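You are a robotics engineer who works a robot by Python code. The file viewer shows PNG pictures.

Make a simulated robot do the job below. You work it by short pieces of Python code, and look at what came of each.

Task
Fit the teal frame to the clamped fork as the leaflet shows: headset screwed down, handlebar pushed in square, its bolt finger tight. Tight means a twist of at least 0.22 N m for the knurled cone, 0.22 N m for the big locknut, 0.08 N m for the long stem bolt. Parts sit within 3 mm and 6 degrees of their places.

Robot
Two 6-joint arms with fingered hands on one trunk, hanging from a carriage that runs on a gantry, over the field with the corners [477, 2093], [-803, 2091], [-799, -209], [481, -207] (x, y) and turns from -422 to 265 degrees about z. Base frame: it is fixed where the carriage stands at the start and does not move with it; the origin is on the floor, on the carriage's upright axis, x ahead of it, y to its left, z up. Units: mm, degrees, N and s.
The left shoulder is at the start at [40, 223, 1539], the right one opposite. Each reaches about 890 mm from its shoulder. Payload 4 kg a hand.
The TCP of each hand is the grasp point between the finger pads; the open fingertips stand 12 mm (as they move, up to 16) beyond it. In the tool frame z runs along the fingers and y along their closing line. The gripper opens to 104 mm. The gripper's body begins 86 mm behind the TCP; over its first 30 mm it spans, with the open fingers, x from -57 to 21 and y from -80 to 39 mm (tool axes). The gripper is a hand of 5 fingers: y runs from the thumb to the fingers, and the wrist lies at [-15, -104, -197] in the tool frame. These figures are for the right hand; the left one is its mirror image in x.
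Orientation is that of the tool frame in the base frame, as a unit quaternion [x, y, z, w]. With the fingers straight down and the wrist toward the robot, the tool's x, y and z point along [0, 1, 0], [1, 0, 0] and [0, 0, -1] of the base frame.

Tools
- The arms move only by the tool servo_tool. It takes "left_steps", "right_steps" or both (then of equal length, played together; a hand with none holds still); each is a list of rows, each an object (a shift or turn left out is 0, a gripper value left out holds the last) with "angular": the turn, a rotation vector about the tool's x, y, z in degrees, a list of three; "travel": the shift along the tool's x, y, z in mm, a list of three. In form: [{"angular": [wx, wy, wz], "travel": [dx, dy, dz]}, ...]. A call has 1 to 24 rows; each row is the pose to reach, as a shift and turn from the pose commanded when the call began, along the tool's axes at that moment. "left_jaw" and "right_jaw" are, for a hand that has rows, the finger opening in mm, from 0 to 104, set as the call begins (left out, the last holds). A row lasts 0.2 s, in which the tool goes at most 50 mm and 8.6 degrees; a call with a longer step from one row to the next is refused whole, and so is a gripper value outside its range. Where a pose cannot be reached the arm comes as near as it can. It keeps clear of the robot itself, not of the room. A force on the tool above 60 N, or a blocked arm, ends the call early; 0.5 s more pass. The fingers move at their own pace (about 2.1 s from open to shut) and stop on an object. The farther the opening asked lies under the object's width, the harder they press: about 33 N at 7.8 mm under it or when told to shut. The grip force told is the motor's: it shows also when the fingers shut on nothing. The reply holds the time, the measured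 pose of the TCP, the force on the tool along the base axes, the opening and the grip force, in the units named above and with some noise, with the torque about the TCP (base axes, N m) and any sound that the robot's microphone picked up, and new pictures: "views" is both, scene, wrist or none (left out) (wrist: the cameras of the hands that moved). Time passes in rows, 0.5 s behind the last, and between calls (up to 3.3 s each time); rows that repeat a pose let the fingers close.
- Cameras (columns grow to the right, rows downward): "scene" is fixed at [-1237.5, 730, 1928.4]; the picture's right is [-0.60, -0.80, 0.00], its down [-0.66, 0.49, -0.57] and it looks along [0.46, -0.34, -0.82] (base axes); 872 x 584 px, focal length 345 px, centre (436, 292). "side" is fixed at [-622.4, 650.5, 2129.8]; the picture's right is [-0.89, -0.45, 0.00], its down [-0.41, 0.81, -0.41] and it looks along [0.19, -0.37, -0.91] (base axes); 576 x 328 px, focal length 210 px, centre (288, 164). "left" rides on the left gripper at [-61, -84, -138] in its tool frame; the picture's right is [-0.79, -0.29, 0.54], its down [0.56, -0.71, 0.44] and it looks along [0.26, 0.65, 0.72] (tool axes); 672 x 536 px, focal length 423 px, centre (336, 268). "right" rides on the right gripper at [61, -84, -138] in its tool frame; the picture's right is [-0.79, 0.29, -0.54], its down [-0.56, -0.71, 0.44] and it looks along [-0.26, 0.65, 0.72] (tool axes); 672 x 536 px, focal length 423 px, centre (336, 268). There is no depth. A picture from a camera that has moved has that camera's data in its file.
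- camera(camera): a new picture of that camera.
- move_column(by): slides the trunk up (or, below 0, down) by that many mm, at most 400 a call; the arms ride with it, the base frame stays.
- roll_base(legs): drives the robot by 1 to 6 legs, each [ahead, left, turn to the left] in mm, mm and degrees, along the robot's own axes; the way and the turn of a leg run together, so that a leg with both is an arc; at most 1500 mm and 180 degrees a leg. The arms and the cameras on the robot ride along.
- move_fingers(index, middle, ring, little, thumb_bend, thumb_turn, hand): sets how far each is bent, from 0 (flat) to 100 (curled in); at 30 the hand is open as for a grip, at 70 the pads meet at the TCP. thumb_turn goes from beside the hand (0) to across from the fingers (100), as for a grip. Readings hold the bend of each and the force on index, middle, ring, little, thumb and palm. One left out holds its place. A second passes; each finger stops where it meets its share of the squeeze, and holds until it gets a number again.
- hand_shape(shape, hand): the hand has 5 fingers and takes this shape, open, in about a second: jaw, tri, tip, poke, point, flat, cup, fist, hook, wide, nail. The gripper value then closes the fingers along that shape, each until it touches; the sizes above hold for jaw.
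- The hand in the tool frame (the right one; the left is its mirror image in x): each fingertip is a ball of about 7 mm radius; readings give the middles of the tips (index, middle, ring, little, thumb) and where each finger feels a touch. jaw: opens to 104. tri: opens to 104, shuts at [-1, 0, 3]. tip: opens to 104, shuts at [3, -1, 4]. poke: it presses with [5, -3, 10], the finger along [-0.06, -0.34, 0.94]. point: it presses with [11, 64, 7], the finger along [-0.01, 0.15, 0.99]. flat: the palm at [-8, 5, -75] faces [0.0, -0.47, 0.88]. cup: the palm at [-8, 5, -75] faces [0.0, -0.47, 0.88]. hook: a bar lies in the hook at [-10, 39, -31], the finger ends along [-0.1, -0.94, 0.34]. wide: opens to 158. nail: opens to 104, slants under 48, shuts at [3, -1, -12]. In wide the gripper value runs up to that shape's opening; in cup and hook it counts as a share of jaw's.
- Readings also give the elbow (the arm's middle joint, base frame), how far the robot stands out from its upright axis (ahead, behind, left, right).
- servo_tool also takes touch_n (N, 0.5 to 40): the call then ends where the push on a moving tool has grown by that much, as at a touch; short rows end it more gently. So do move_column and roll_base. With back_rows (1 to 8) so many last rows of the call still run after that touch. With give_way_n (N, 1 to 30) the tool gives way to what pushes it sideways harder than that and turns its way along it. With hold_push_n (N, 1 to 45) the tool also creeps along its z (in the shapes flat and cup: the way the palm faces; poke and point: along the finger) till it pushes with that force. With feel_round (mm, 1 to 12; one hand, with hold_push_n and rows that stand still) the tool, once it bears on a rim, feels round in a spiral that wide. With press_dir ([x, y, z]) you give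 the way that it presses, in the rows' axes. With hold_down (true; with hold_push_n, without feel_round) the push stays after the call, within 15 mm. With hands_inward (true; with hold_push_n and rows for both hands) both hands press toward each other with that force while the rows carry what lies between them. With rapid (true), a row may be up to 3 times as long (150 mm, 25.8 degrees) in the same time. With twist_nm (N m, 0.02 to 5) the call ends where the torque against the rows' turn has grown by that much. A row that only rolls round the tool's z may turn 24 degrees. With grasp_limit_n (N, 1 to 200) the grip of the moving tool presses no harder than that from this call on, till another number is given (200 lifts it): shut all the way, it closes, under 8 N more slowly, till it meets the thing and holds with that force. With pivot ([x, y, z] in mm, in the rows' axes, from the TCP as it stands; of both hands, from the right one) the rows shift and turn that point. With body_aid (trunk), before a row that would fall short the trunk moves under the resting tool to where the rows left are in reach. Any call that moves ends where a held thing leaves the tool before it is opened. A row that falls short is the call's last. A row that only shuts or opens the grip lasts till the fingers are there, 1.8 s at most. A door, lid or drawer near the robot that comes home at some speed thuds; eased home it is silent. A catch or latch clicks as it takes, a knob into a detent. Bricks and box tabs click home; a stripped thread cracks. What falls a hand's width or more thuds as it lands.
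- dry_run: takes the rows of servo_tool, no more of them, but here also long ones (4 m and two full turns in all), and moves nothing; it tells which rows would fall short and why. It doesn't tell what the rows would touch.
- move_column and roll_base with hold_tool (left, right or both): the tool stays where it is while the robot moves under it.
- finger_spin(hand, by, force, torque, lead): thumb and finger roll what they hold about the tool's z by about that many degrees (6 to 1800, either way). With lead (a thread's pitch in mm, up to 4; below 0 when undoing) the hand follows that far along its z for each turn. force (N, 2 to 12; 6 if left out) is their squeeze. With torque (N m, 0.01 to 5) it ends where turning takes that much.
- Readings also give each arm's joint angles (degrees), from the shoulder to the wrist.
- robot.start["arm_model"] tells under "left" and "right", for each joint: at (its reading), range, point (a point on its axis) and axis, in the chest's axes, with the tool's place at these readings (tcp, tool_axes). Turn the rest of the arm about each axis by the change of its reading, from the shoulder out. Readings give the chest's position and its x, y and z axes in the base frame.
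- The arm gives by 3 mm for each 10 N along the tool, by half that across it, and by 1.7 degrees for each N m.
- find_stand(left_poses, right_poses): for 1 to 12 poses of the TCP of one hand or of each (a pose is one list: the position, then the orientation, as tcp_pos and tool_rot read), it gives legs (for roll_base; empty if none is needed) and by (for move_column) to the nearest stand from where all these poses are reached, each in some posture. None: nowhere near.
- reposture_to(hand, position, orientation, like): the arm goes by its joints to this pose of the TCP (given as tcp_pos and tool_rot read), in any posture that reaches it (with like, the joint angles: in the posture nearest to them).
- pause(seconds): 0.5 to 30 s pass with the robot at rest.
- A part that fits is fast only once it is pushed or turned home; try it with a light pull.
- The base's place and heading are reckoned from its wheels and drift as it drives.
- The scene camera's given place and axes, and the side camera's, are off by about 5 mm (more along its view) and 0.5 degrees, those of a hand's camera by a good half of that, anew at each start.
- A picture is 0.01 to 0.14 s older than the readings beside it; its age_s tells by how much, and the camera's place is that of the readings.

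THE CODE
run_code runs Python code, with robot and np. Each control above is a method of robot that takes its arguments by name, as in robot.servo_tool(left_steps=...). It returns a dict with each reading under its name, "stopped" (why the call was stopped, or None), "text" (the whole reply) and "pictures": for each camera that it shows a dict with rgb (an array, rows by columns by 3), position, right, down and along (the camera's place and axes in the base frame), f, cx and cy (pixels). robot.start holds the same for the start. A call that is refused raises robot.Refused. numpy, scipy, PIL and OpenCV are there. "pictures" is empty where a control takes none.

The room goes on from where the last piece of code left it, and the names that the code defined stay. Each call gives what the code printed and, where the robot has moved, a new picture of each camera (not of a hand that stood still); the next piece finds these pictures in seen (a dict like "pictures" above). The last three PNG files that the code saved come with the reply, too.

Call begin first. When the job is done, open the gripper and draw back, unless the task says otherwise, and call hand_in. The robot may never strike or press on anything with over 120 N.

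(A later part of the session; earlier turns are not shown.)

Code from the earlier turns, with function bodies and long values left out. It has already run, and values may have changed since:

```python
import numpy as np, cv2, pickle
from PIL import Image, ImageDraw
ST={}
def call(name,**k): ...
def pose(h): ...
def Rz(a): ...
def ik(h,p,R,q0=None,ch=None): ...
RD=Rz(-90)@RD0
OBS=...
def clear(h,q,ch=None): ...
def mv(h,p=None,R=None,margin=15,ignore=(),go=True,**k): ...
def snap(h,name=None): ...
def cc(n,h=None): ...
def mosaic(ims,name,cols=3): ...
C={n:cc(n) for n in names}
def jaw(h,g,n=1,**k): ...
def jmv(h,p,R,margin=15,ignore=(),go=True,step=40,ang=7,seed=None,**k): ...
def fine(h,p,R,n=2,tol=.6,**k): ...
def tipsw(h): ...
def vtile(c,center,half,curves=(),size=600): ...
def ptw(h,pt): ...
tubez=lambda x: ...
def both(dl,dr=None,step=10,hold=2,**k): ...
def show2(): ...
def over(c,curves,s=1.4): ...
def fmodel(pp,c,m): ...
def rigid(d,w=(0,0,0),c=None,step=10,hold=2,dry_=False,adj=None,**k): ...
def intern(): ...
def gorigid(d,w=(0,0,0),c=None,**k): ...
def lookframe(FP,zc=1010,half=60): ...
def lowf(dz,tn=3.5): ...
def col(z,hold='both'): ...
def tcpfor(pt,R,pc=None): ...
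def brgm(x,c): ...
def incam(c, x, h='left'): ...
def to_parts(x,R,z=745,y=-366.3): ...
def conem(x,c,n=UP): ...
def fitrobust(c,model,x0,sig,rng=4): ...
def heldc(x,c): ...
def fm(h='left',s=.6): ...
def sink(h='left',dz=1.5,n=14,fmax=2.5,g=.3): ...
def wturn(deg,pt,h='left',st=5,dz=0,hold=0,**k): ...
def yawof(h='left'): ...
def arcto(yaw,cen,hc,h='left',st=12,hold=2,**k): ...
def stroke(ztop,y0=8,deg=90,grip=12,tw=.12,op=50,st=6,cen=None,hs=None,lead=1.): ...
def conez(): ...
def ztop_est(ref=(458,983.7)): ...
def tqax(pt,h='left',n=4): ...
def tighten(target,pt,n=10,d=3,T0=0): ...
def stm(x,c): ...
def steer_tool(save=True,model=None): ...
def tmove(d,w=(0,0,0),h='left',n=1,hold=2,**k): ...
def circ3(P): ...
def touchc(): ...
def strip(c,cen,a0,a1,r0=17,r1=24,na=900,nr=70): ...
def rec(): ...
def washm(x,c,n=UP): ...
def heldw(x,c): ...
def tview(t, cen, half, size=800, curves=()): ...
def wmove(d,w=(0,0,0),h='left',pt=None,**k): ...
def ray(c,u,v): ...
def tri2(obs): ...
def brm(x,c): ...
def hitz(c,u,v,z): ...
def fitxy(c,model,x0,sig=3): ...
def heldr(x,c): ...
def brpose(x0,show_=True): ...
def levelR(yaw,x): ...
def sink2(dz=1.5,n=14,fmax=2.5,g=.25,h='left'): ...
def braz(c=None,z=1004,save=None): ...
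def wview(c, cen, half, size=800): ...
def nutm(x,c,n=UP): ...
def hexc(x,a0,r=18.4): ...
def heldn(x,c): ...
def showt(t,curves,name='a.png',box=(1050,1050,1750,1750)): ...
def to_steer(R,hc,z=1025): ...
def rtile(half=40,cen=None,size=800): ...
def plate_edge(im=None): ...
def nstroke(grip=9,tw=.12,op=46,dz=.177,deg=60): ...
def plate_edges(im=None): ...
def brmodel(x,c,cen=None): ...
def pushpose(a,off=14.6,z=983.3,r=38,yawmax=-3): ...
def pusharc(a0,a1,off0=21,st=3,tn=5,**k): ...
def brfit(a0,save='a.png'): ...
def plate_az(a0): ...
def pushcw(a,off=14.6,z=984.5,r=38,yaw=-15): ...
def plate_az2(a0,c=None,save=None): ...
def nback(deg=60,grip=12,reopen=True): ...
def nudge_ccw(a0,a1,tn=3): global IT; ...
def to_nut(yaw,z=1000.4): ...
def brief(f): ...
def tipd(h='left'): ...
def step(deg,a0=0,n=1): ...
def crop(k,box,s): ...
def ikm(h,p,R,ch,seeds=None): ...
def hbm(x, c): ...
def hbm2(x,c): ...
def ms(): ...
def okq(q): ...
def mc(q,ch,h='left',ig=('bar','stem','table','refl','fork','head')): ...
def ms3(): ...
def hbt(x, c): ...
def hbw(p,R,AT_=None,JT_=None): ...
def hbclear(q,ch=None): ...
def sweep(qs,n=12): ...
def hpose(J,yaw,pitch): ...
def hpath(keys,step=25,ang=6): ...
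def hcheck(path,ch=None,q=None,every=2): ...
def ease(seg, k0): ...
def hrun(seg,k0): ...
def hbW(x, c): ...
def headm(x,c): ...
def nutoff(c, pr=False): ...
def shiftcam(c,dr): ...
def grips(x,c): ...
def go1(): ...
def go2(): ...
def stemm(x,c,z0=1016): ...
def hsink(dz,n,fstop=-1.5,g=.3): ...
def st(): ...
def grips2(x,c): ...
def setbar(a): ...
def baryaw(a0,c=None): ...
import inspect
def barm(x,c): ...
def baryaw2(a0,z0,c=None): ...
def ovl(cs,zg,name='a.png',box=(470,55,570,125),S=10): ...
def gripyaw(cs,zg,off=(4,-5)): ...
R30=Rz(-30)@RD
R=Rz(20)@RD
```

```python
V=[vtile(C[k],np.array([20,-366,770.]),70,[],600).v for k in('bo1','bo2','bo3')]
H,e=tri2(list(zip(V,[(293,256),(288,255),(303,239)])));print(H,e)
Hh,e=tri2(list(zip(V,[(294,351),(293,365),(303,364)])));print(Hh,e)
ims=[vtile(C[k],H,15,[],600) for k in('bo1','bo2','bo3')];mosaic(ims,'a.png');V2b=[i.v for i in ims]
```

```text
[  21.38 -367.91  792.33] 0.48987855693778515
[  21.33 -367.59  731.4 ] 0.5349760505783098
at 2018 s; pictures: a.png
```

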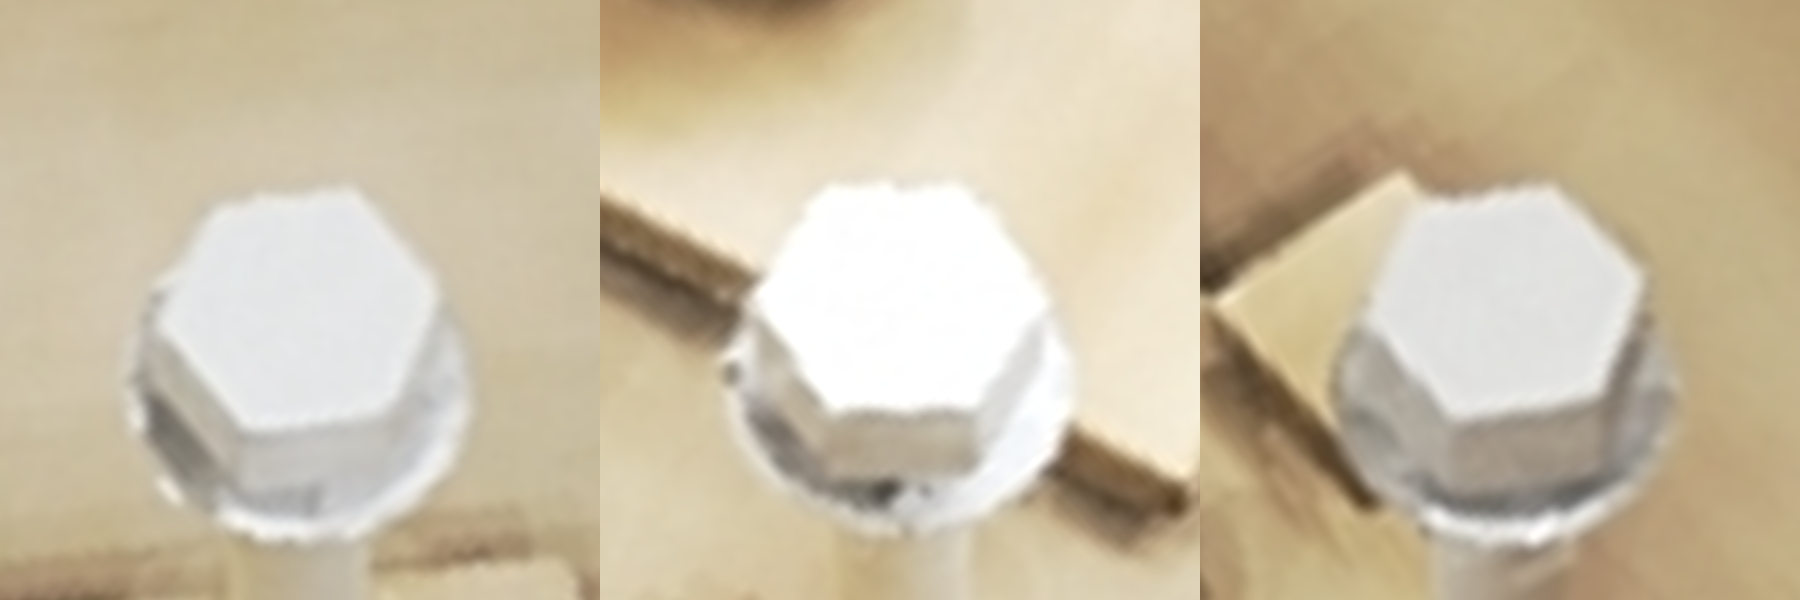

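```python
HBOLT=H.copy();RB=Rz(-50.5)@RD
jmv('left',tcpfor(HBOLT+[0,0,60],RB),RB,margin=10)
for g in (13,9,26):
    jaw('left',g,6,grasp_limit_n=8);t=np.array(ST['left_fingertips']);d=t[0]-t[4]
    print(g,ST['left_finger_gap'],t[0],t[4],'mid',((t[0]+t[4])/2).round(1),'az',np.degrees(np.arctan2(d[0],d[1])).round(1),np.linalg.norm(d).round(1),t[1])
```

```text
jmv left [  23. -372.  856.] q [-22.  11.   0.  95.  46. -53. -66.] {'bolt': (5, 0)}  zmin 832
Traceback (most recent call last):
  File "code290", line 2, in <module>
    jmv('left',tcpfor(HBOLT+[0,0,60],RB),RB,margin=10)
    ~~~^^^^^^^^^^^^^^^^^^^^^^^^^^^^^^^^^^^^^^^^^^^^^^^
RuntimeError: move not made
at 2018 s; pictures: scene, side
```

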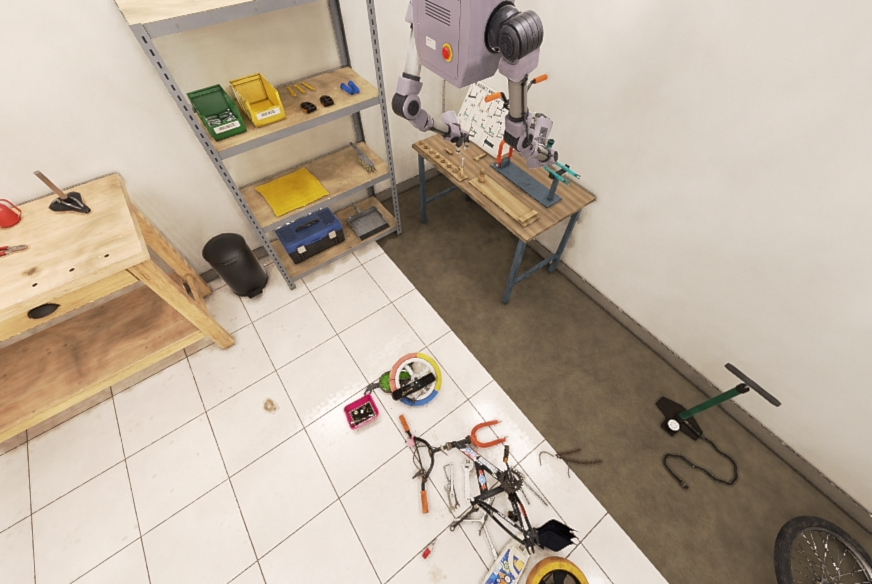

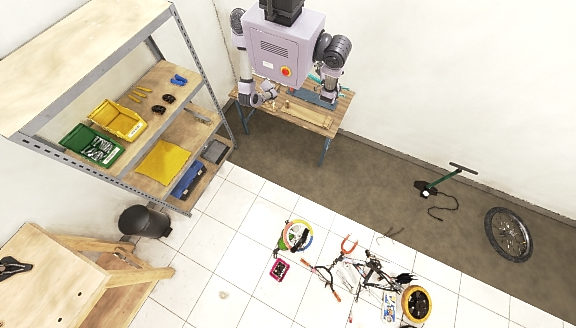

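```python
OBS['bolt']=([21.4,-367.8,660],[21.4,-367.8,785],8)
mv('left',tcpfor(HBOLT+[0,0,60],RB),RB,margin=10)
for g in (13,9,26):
    jaw('left',g,6,grasp_limit_n=8);t=np.array(ST['left_fingertips']);d=t[0]-t[4]
    print(g,ST['left_finger_gap'],t[0],t[4],'mid',((t[0]+t[4])/2).round(1),'az',np.degrees(np.arctan2(d[0],d[1])).round(1),np.linalg.norm(d).round(1),t[1])
```

```text
13 12.9 [-6.8 12.9  4. ] [  0.2 -14.6   2.9] mid [-3.3 -0.8  3.4] az -14.3 28.4 [ 10.3  -4.4 -46.8]
9 8.3 [-6.2  9.8  3.8] [  0.3 -13.    2.8] mid [-3.  -1.6  3.3] az -15.9 23.7 [ 10.3  -4.4 -46.8]
26 25.8 [-6.9 19.2  4.1] [ -0.3 -21.1   3.4] mid [-3.6 -1.   3.8] az -9.3 40.8 [ 10.3  -4.4 -46.8]
at 2026 s; pictures: scene, left, side
```

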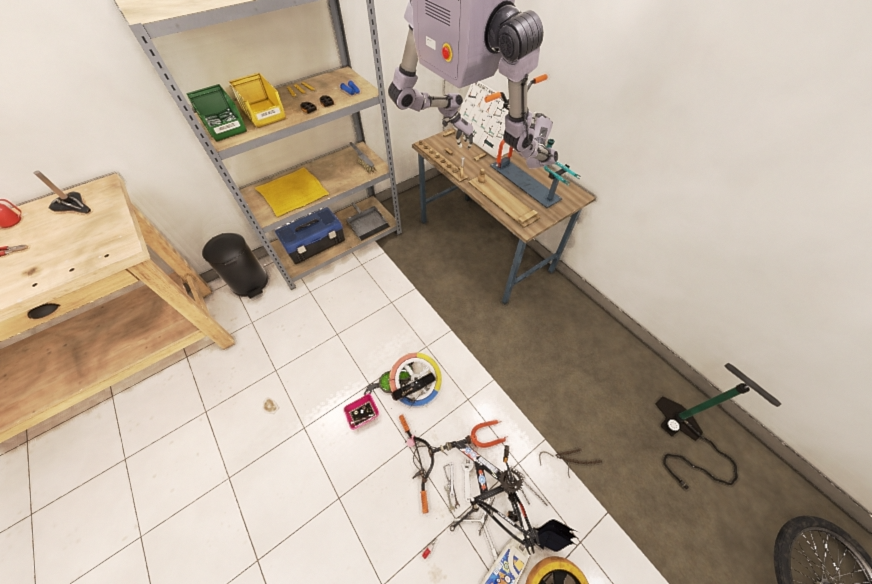

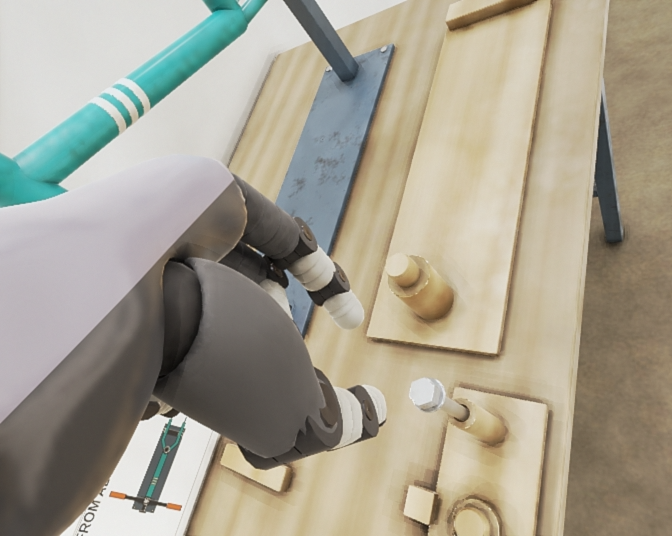

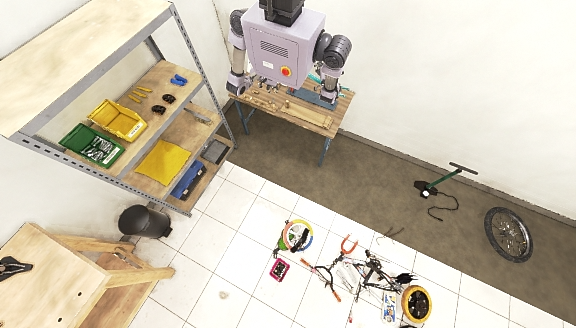

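```python
PB=np.array([-3.3,-1.0,3.4]);RB=Rz(-45.7)@RD
fine('left',tcpfor(HBOLT+[0,0,14],RB,PB),RB)
call('pause',seconds=.5)
def hexpts(c0,az,r=7.5):
    return np.array([np.array(c0)+r*np.array([np.cos(np.radians(az+30+60*i)),np.sin(np.radians(az+30+60*i)),0]) for i in range(7)])
def hexcurve(c0,az):
    P=hexpts(c0,az);return [np.linspace(P[i],P[i+1],8) for i in range(6)]
c=cc(snap('left'));pc=ptw('left',PB);print(pc)
tw=tipsw('left')
im=vtile(c,HBOLT,25,hexcurve(HBOLT,30)+[np.linspace(pc,pc-[0,0,16],17),np.linspace(tw[0],tw[4],30)],900);im.save('a.png')
```

```text
fine err [-0.99 -1.54  1.34] [0.11 0.12 0.07]
[  20.2  -370.64  808.11]
at 2029 s; pictures: scene, left, side, a.png
```

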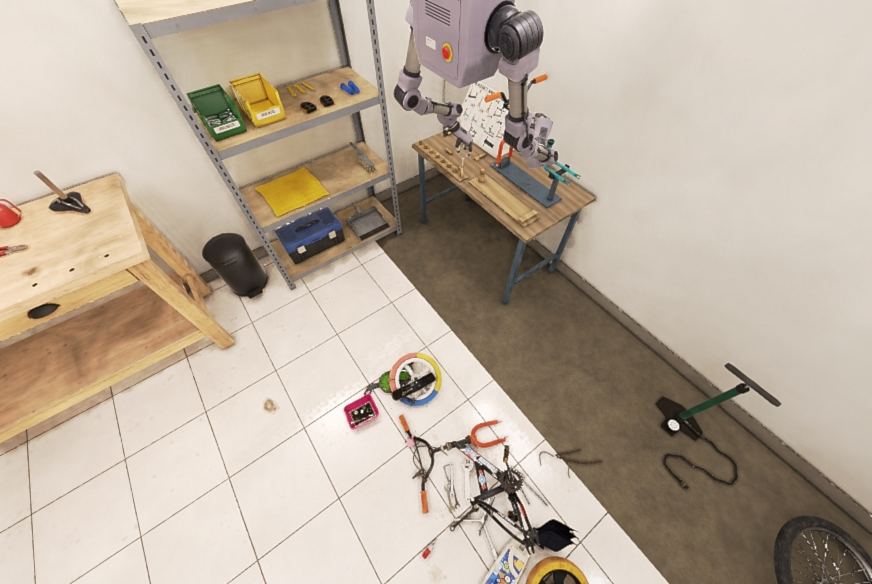

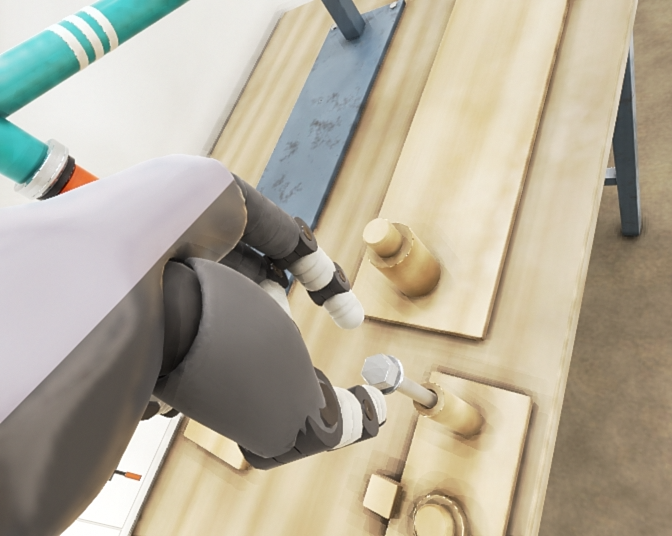

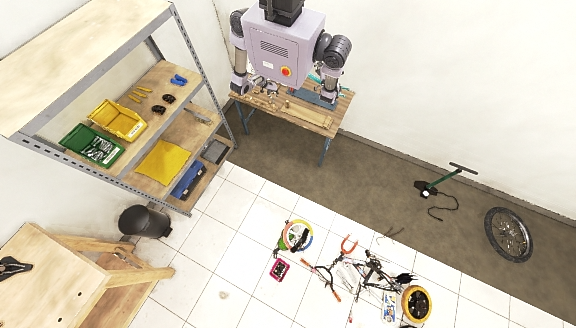

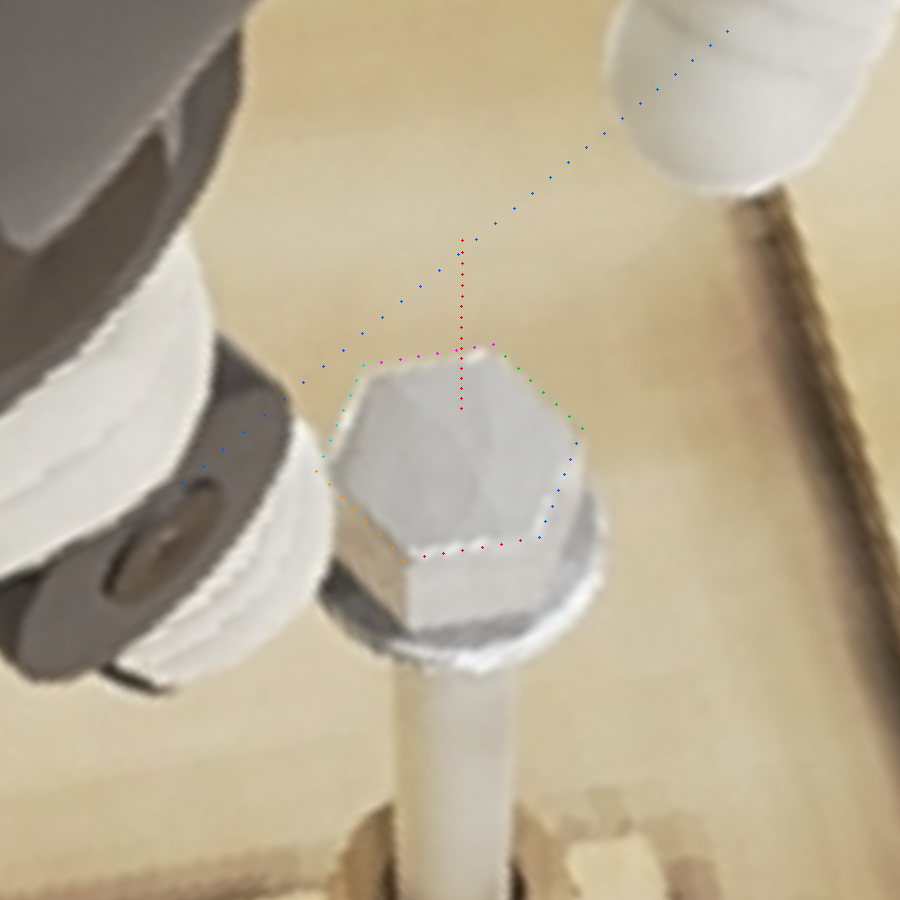

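```python
def avgpt(pt,h='left',n=2):
    o=[]
    for i in range(n): call('pause',seconds=.5);o.append(ptw(h,pt))
    return np.mean(o,0)
tgt=HBOLT+[0,0,-1.8]
d=tgt-avgpt(PB);r=wmove([d[0],d[1],d[2]+6],n=4,hold=1,touch_n=3)
d=tgt-avgpt(PB);print(d);r=wmove(d,n=3,hold=1,touch_n=3)
d=tgt-avgpt(PB);print(d)
if np.abs(d).max()>.8: wmove(d*.8,n=1,hold=1);print(tgt-avgpt(PB))
jaw('left',17,4);c=cc(snap('left'));pc=ptw('left',PB);tw=tipsw('left')
print(fm(),ST['left_finger forces'])
im=vtile(c,HBOLT,25,hexcurve(HBOLT,30)+[np.linspace(pc,pc-[0,0,16],17),np.linspace(tw[0],tw[4],30)],900);im.save('a.png')
```

```text
[ 0.58 -2.42 -5.28]
[-0.82 -0.07  2.02]
[-0.22  0.28 -2.18]
[0.18 0.04 0.16] [0.0, 0.1, 0.0, 0.0, 0.0, 0.0]
at 2038 s; pictures: scene, left, side, a.png
```

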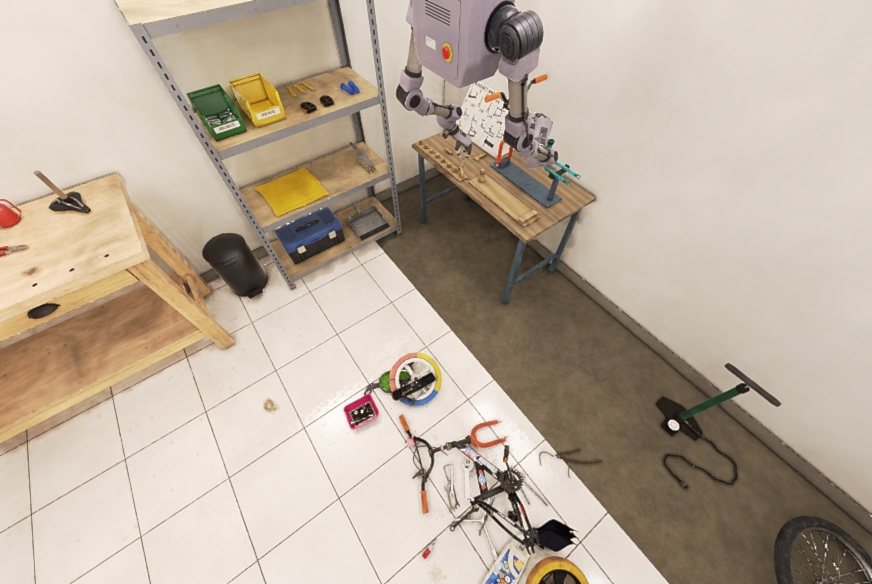

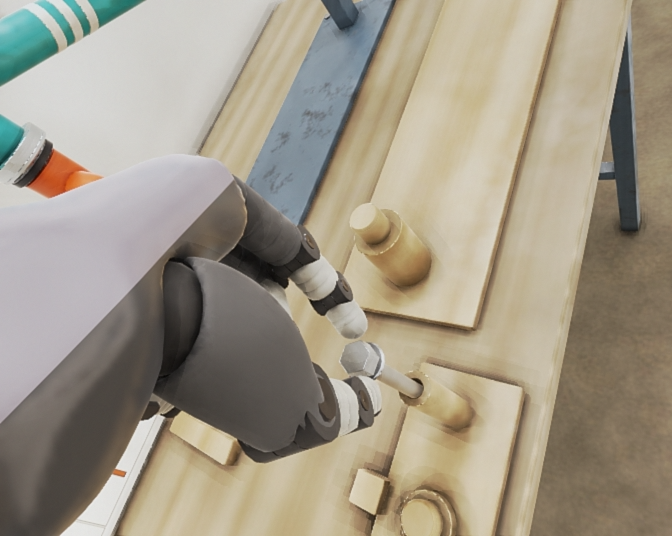

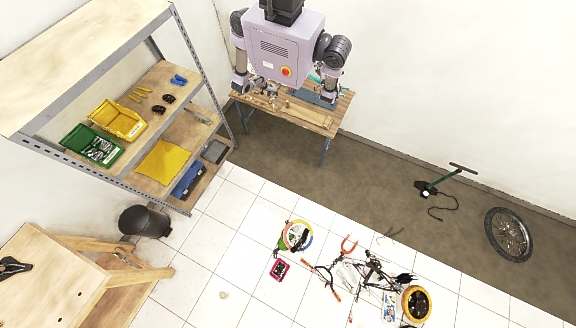

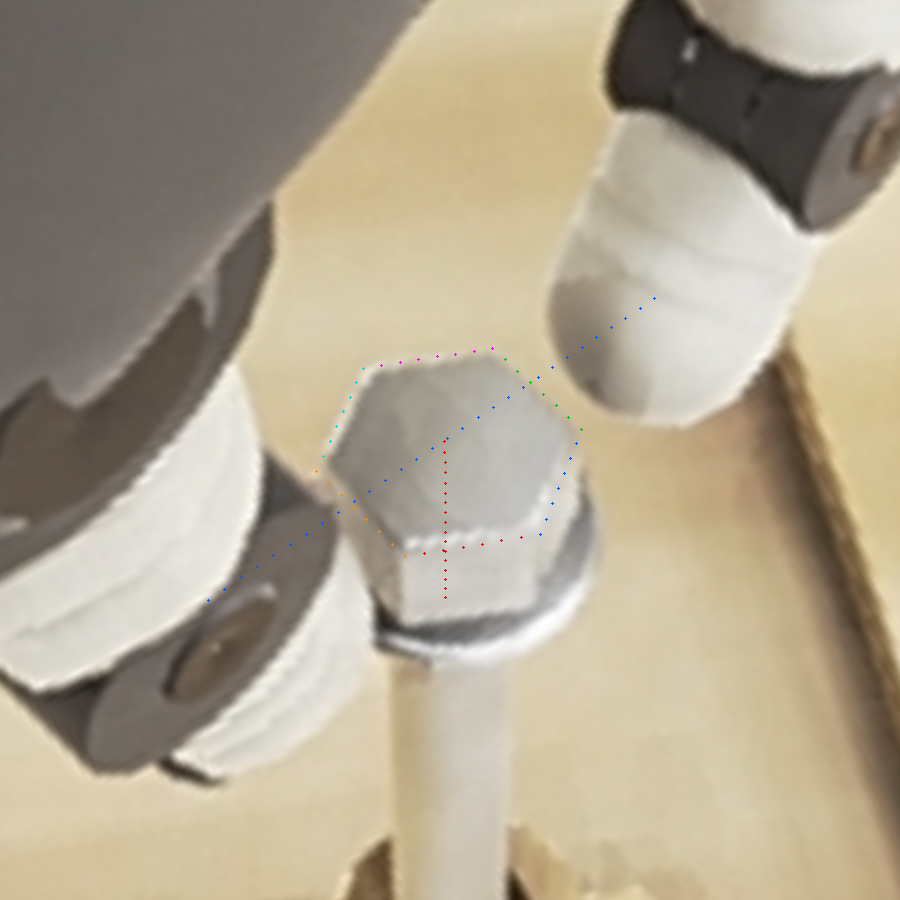

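```python
for i in range(4):
    d=tgt-avgpt(PB);print(d)
    if d[2]>-0.8:break
    wmove([0,0,-.8],n=1,hold=1)
r=jaw('left',4,10,grasp_limit_n=8);print(fm(),ST['left_finger forces'],ST['left_finger_gap'],ST['left_touch'],ST['left_fingertips'][0],ST['left_fingertips'][4],ptw('left',PB))
c=cc(snap('left'));pc=ptw('left',PB);tw=tipsw('left')
im=vtile(c,HBOLT,25,hexcurve(HBOLT,30)+[np.linspace(tw[0],tw[4],30)],900);im.save('a.png')
```

```text
[-0.22  0.23 -2.18]
[-0.22  0.23 -2.18]
[ 0.73 -0.32  0.92]
[-0.55  0.17  2.37] [8.4, 0.1, 0.1, 0.0, 7.5, 0.0] 8.0 [[-5.4, 6.0, 6.4], None, None, None, [-1.3, -7.1, 2.8]] [-5.6, 9.6, 4.2] [1.5, -12.1, 2.6] [  20.8  -367.84  789.21]
at 2045 s; pictures: scene, left, side, a.png
```

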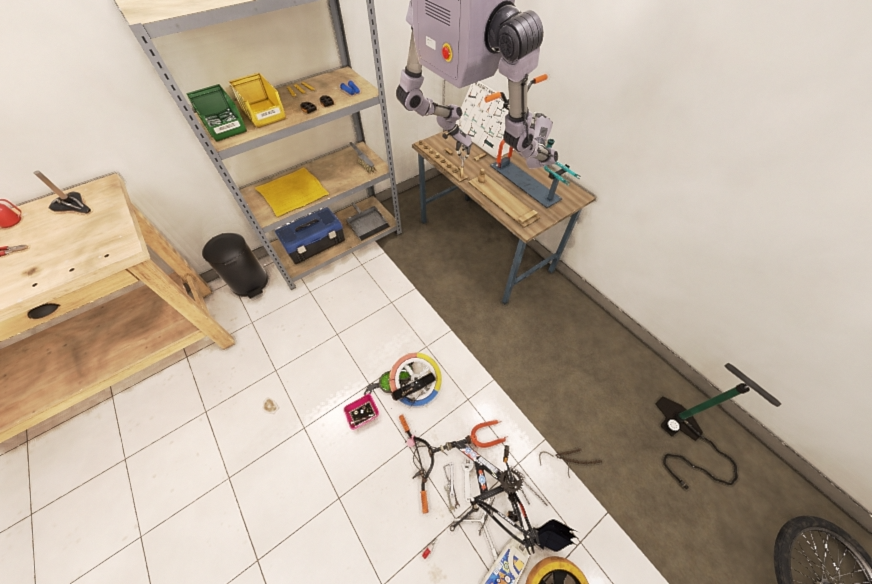

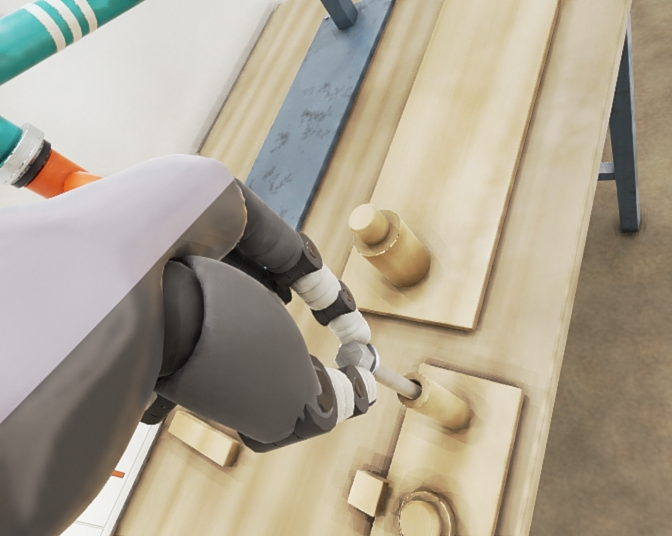

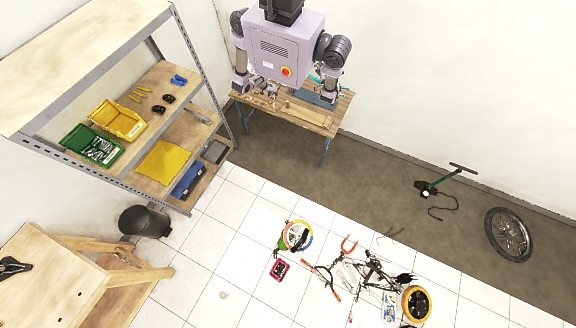

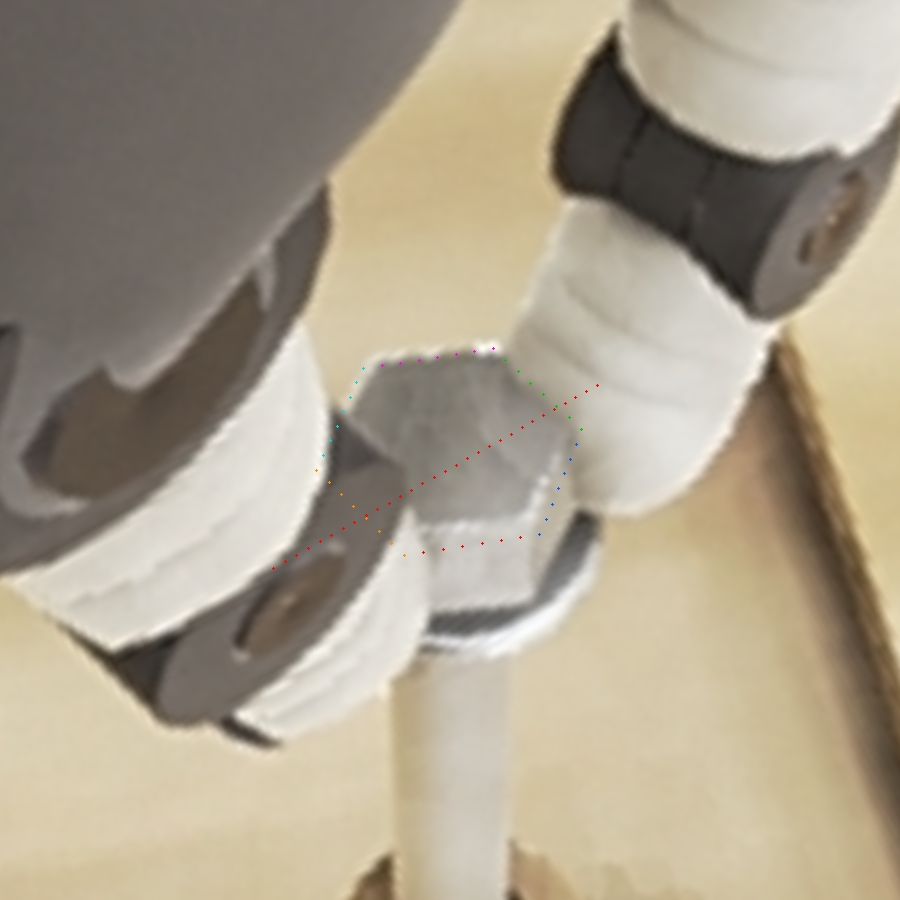

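```python
jaw('left',16,4)
for i in range(5):
    d=HBOLT+[0,0,-1.6]-avgpt(PB);print(d)
    if d[2]<0.5:break
    wmove([0,0,.6],n=1,hold=1)
r=jaw('left',4,10,grasp_limit_n=7);print(fm(),ST['left_finger forces'],ST['left_finger_gap'],ST['left_touch'],ST['left_fingertips'][0],ST['left_fingertips'][4],ptw('left',PB))
```

```text
[ 0.03 -0.57  1.62]
[-0.12 -0.37 -0.38]
[-0.28 -0.29  1.16] [7.8, 0.1, 0.1, 0.0, 7.4, 0.0] 6.4 [[-4.6, 5.1, 5.4], None, None, None, [-0.9, -7.8, 2.9]] [-6.3, 9.3, 4.1] [0.8, -12.7, 2.9] [  21.4  -367.64  791.41]
at 2053 s; pictures: scene, side
```

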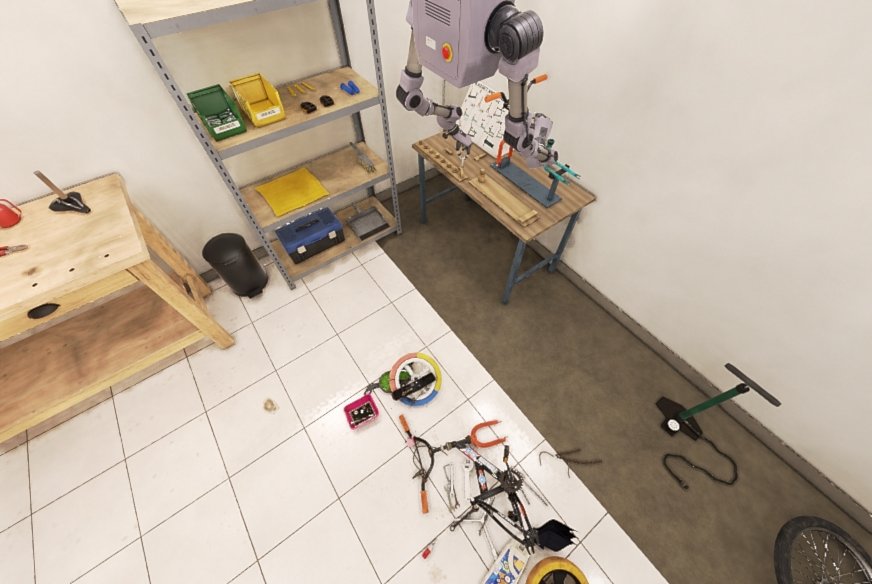

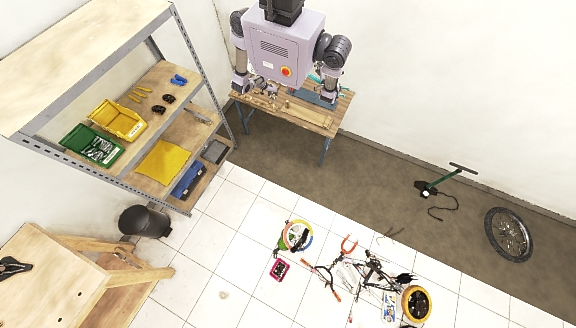

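```python
def crop(c,box=(320,320,440,420),S=6): return Image.fromarray(np.clip(c['rgb'],0,255).astype(np.uint8)).crop(box).resize(((box[2]-box[0])*S,(box[3]-box[1])*S),Image.BICUBIC)
i0=crop(snap('left'))
r=wmove([0,0,15],n=6,hold=2);print(fm(),ST['left_finger forces'],ST['left_finger_gap'],ST['left_touch'],r.get('heard'))
i1=crop(snap('left'))
call('pause',seconds=6);print(fm(),ST['left_finger forces'],ST['left_finger_gap'],ST['left_touch'])
i2=crop(snap('left'))
mosaic([i0,i1,i2],'a.png')
```

```text
[-0.22 -0.05 -0.56] [7.8, 0.0, 0.0, 0.0, 7.4, 0.0] 5.9 [[-5.0, 4.6, 5.2], None, None, None, [-1.8, -7.3, 3.4]] None
[-0.33  0.02 -0.61] [8.0, 0.1, 0.0, 0.1, 7.2, 0.1] 7.1 [[-5.3, 6.6, 4.7], None, None, None, [-0.9, -7.0, 3.1]]
at 2062 s; pictures: scene, left, side
```

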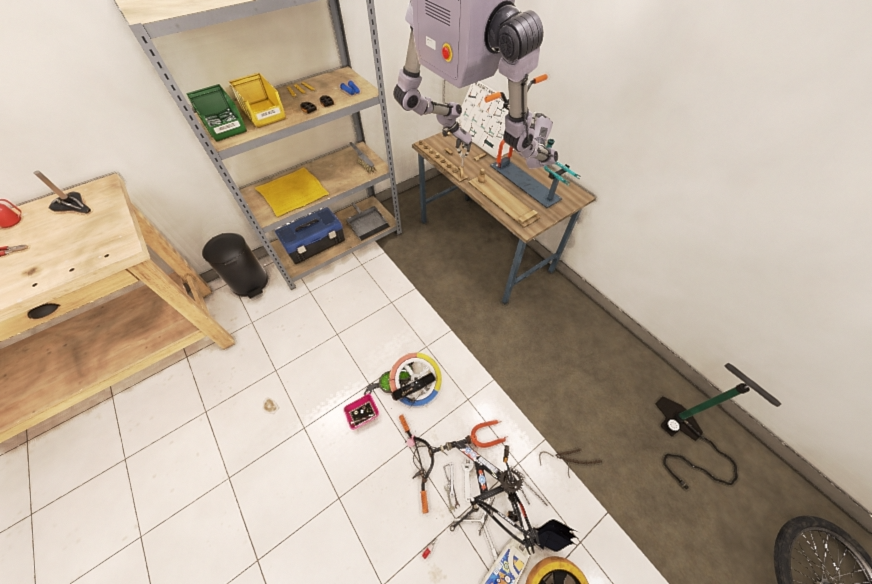

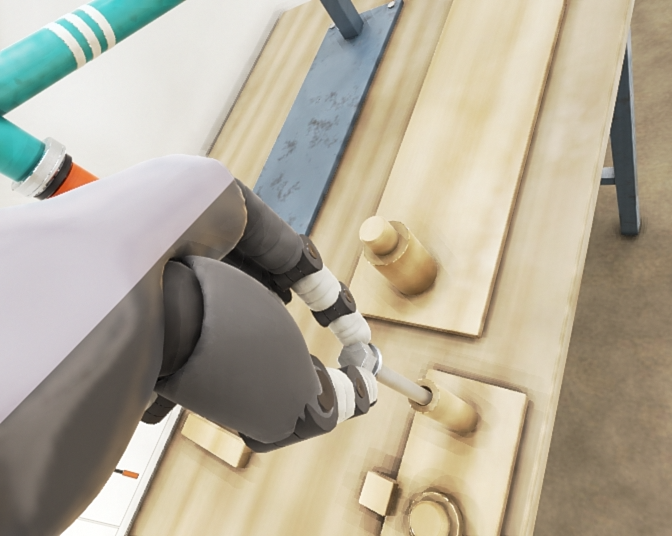

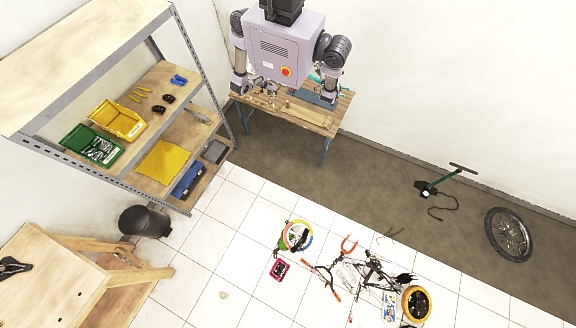

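```python
Image.fromarray(np.hstack([np.array(i) for i in(i0,i1,i2)])).save('b.png');print(brief(mosaic))
```

```text
mosaic : max <code object <genexpr> at 0x7f4231b77e30, file "<string>", line 18> ims () () ->W; max <code object <genexpr> at 0x7f4231b77c30, file "<string>", line 18> ims () () ->H; Image new RGB W min cols len ims () () * H len ims () cols + 1 - cols // * () ->im; enumerate ims () ->('i', 'x'); im paste ('x', 'i') cols % W * ('i', 'cols') // H * () ; ; im save name () ;
None
at 2062 s; pictures: none, as the robot has not moved
```

```python
Image.fromarray(np.hstack([np.array(i) for i in(i0,i1,i2)])).resize((1728,480)).save('a.png')
```

```text
at 2062 s; pictures: a.png
```

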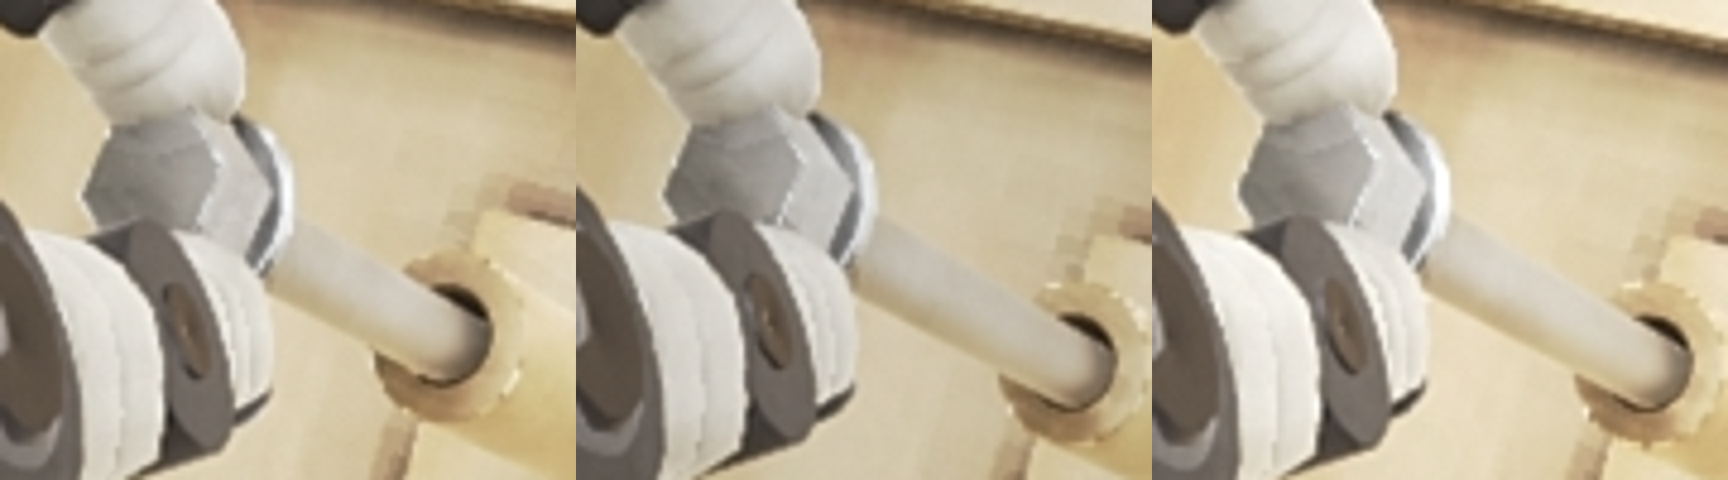

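```python
ims=[]
for k in range(3):
    f=fm();r=wmove([np.clip(f[0]*1.5,-.7,.7),np.clip(f[1]*1.5,-.7,.7),13],n=6,hold=2)
    print(f,fm(),ptw('left',PB).round(1),ST['left_finger forces'],ST['left_finger_gap'],ST['left_touch'],r.get('heard'))
    ims.append(crop(snap('left'),(330,330,480,450),4))
    if r['stopped']:break
mosaic(ims,'a.png')
```

```text
[-0.31  0.17 -0.49] [-0.22 -0.08 -0.59] [  20.2 -366.1  819.1] [8.0, 0.1, 0.0, 0.0, 7.2, 0.0] 7.1 [[-5.3, 5.8, 4.8], None, None, None, [-1.0, -6.9, 3.6]] None
[-0.29  0.12 -0.1 ] [-0.23 -0.33 -0.45] [  20.3 -367.5  831. ] [7.9, 0.1, 0.1, 0.0, 7.2, 0.0] 7.3 [[-5.5, 5.1, 5.1], None, None, None, [-1.2, -7.5, 3.1]] None
[ 0.2   0.03 -0.76] [-0.28 -0.04 -0.39] [  20.7 -367.6  845.4] [7.9, 0.0, 0.0, 0.0, 7.2, 0.1] 7.3 [[-5.0, 4.3, 6.0], None, None, None, [-0.6, -6.8, 3.3]] None
at 2070 s; pictures: scene, left, side, a.png
```

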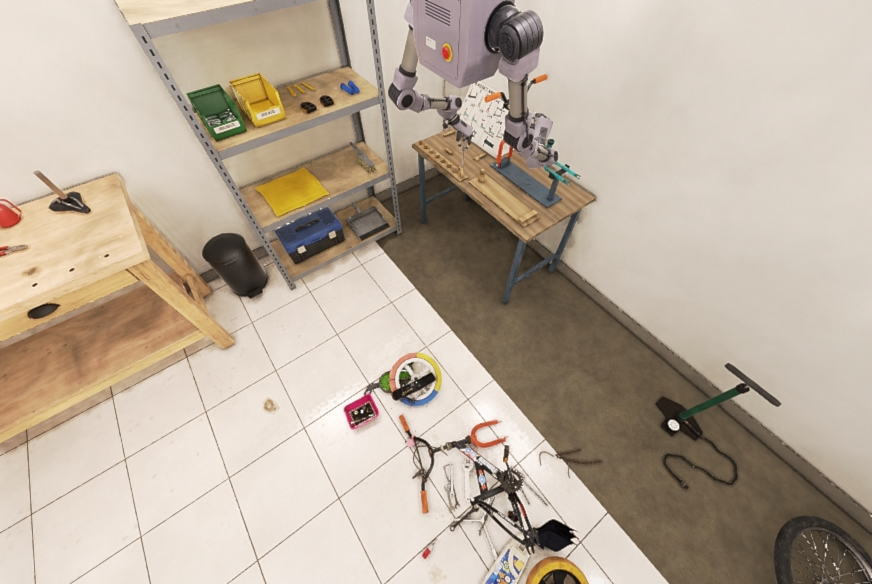

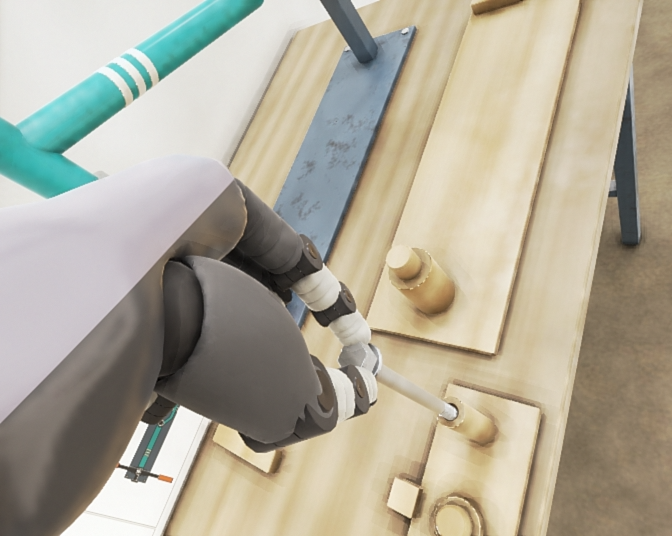

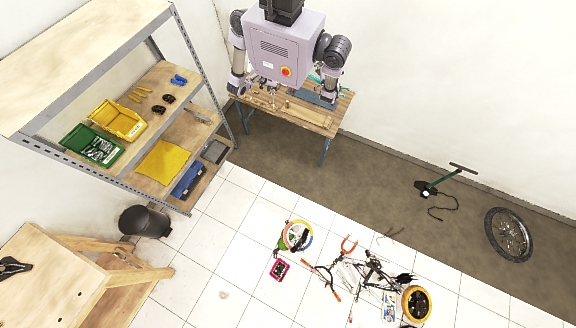

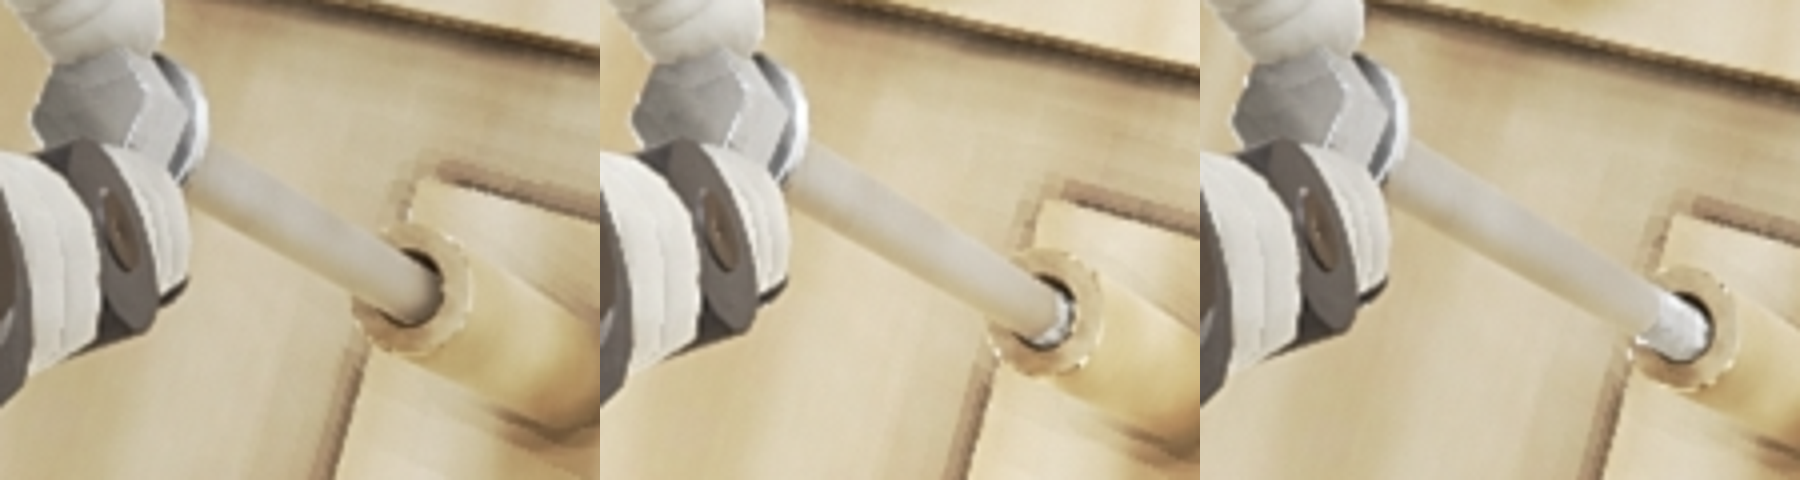

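```python
ims=[]
for k in range(2):
    r=wmove([0,0,12],n=6,hold=2)
    print(fm(),ptw('left',PB).round(1),ST['left_finger forces'],ST['left_finger_gap'],ST['left_touch'],r.get('heard'))
    ims.append(crop(snap('left'),(330,330,490,450),5))
    if r['stopped']:break
mosaic(ims,'a.png')
```

```text
[-0.44 -0.37 -0.4 ] [  20.4 -366.   857. ] [7.9, 0.1, 0.0, 0.0, 7.1, 0.0] 7.3 [[-4.2, 5.2, 5.0], None, None, None, [-1.3, -7.6, 2.5]] None
[-0.53  0.08 -0.77] [  20.8 -366.2  868. ] [7.7, 0.0, 0.1, 0.0, 7.3, 0.2] 7.4 [[-5.0, 5.4, 3.5], None, None, None, [-0.3, -6.5, 3.5]] None
at 2075 s; pictures: scene, left, side, a.png
```

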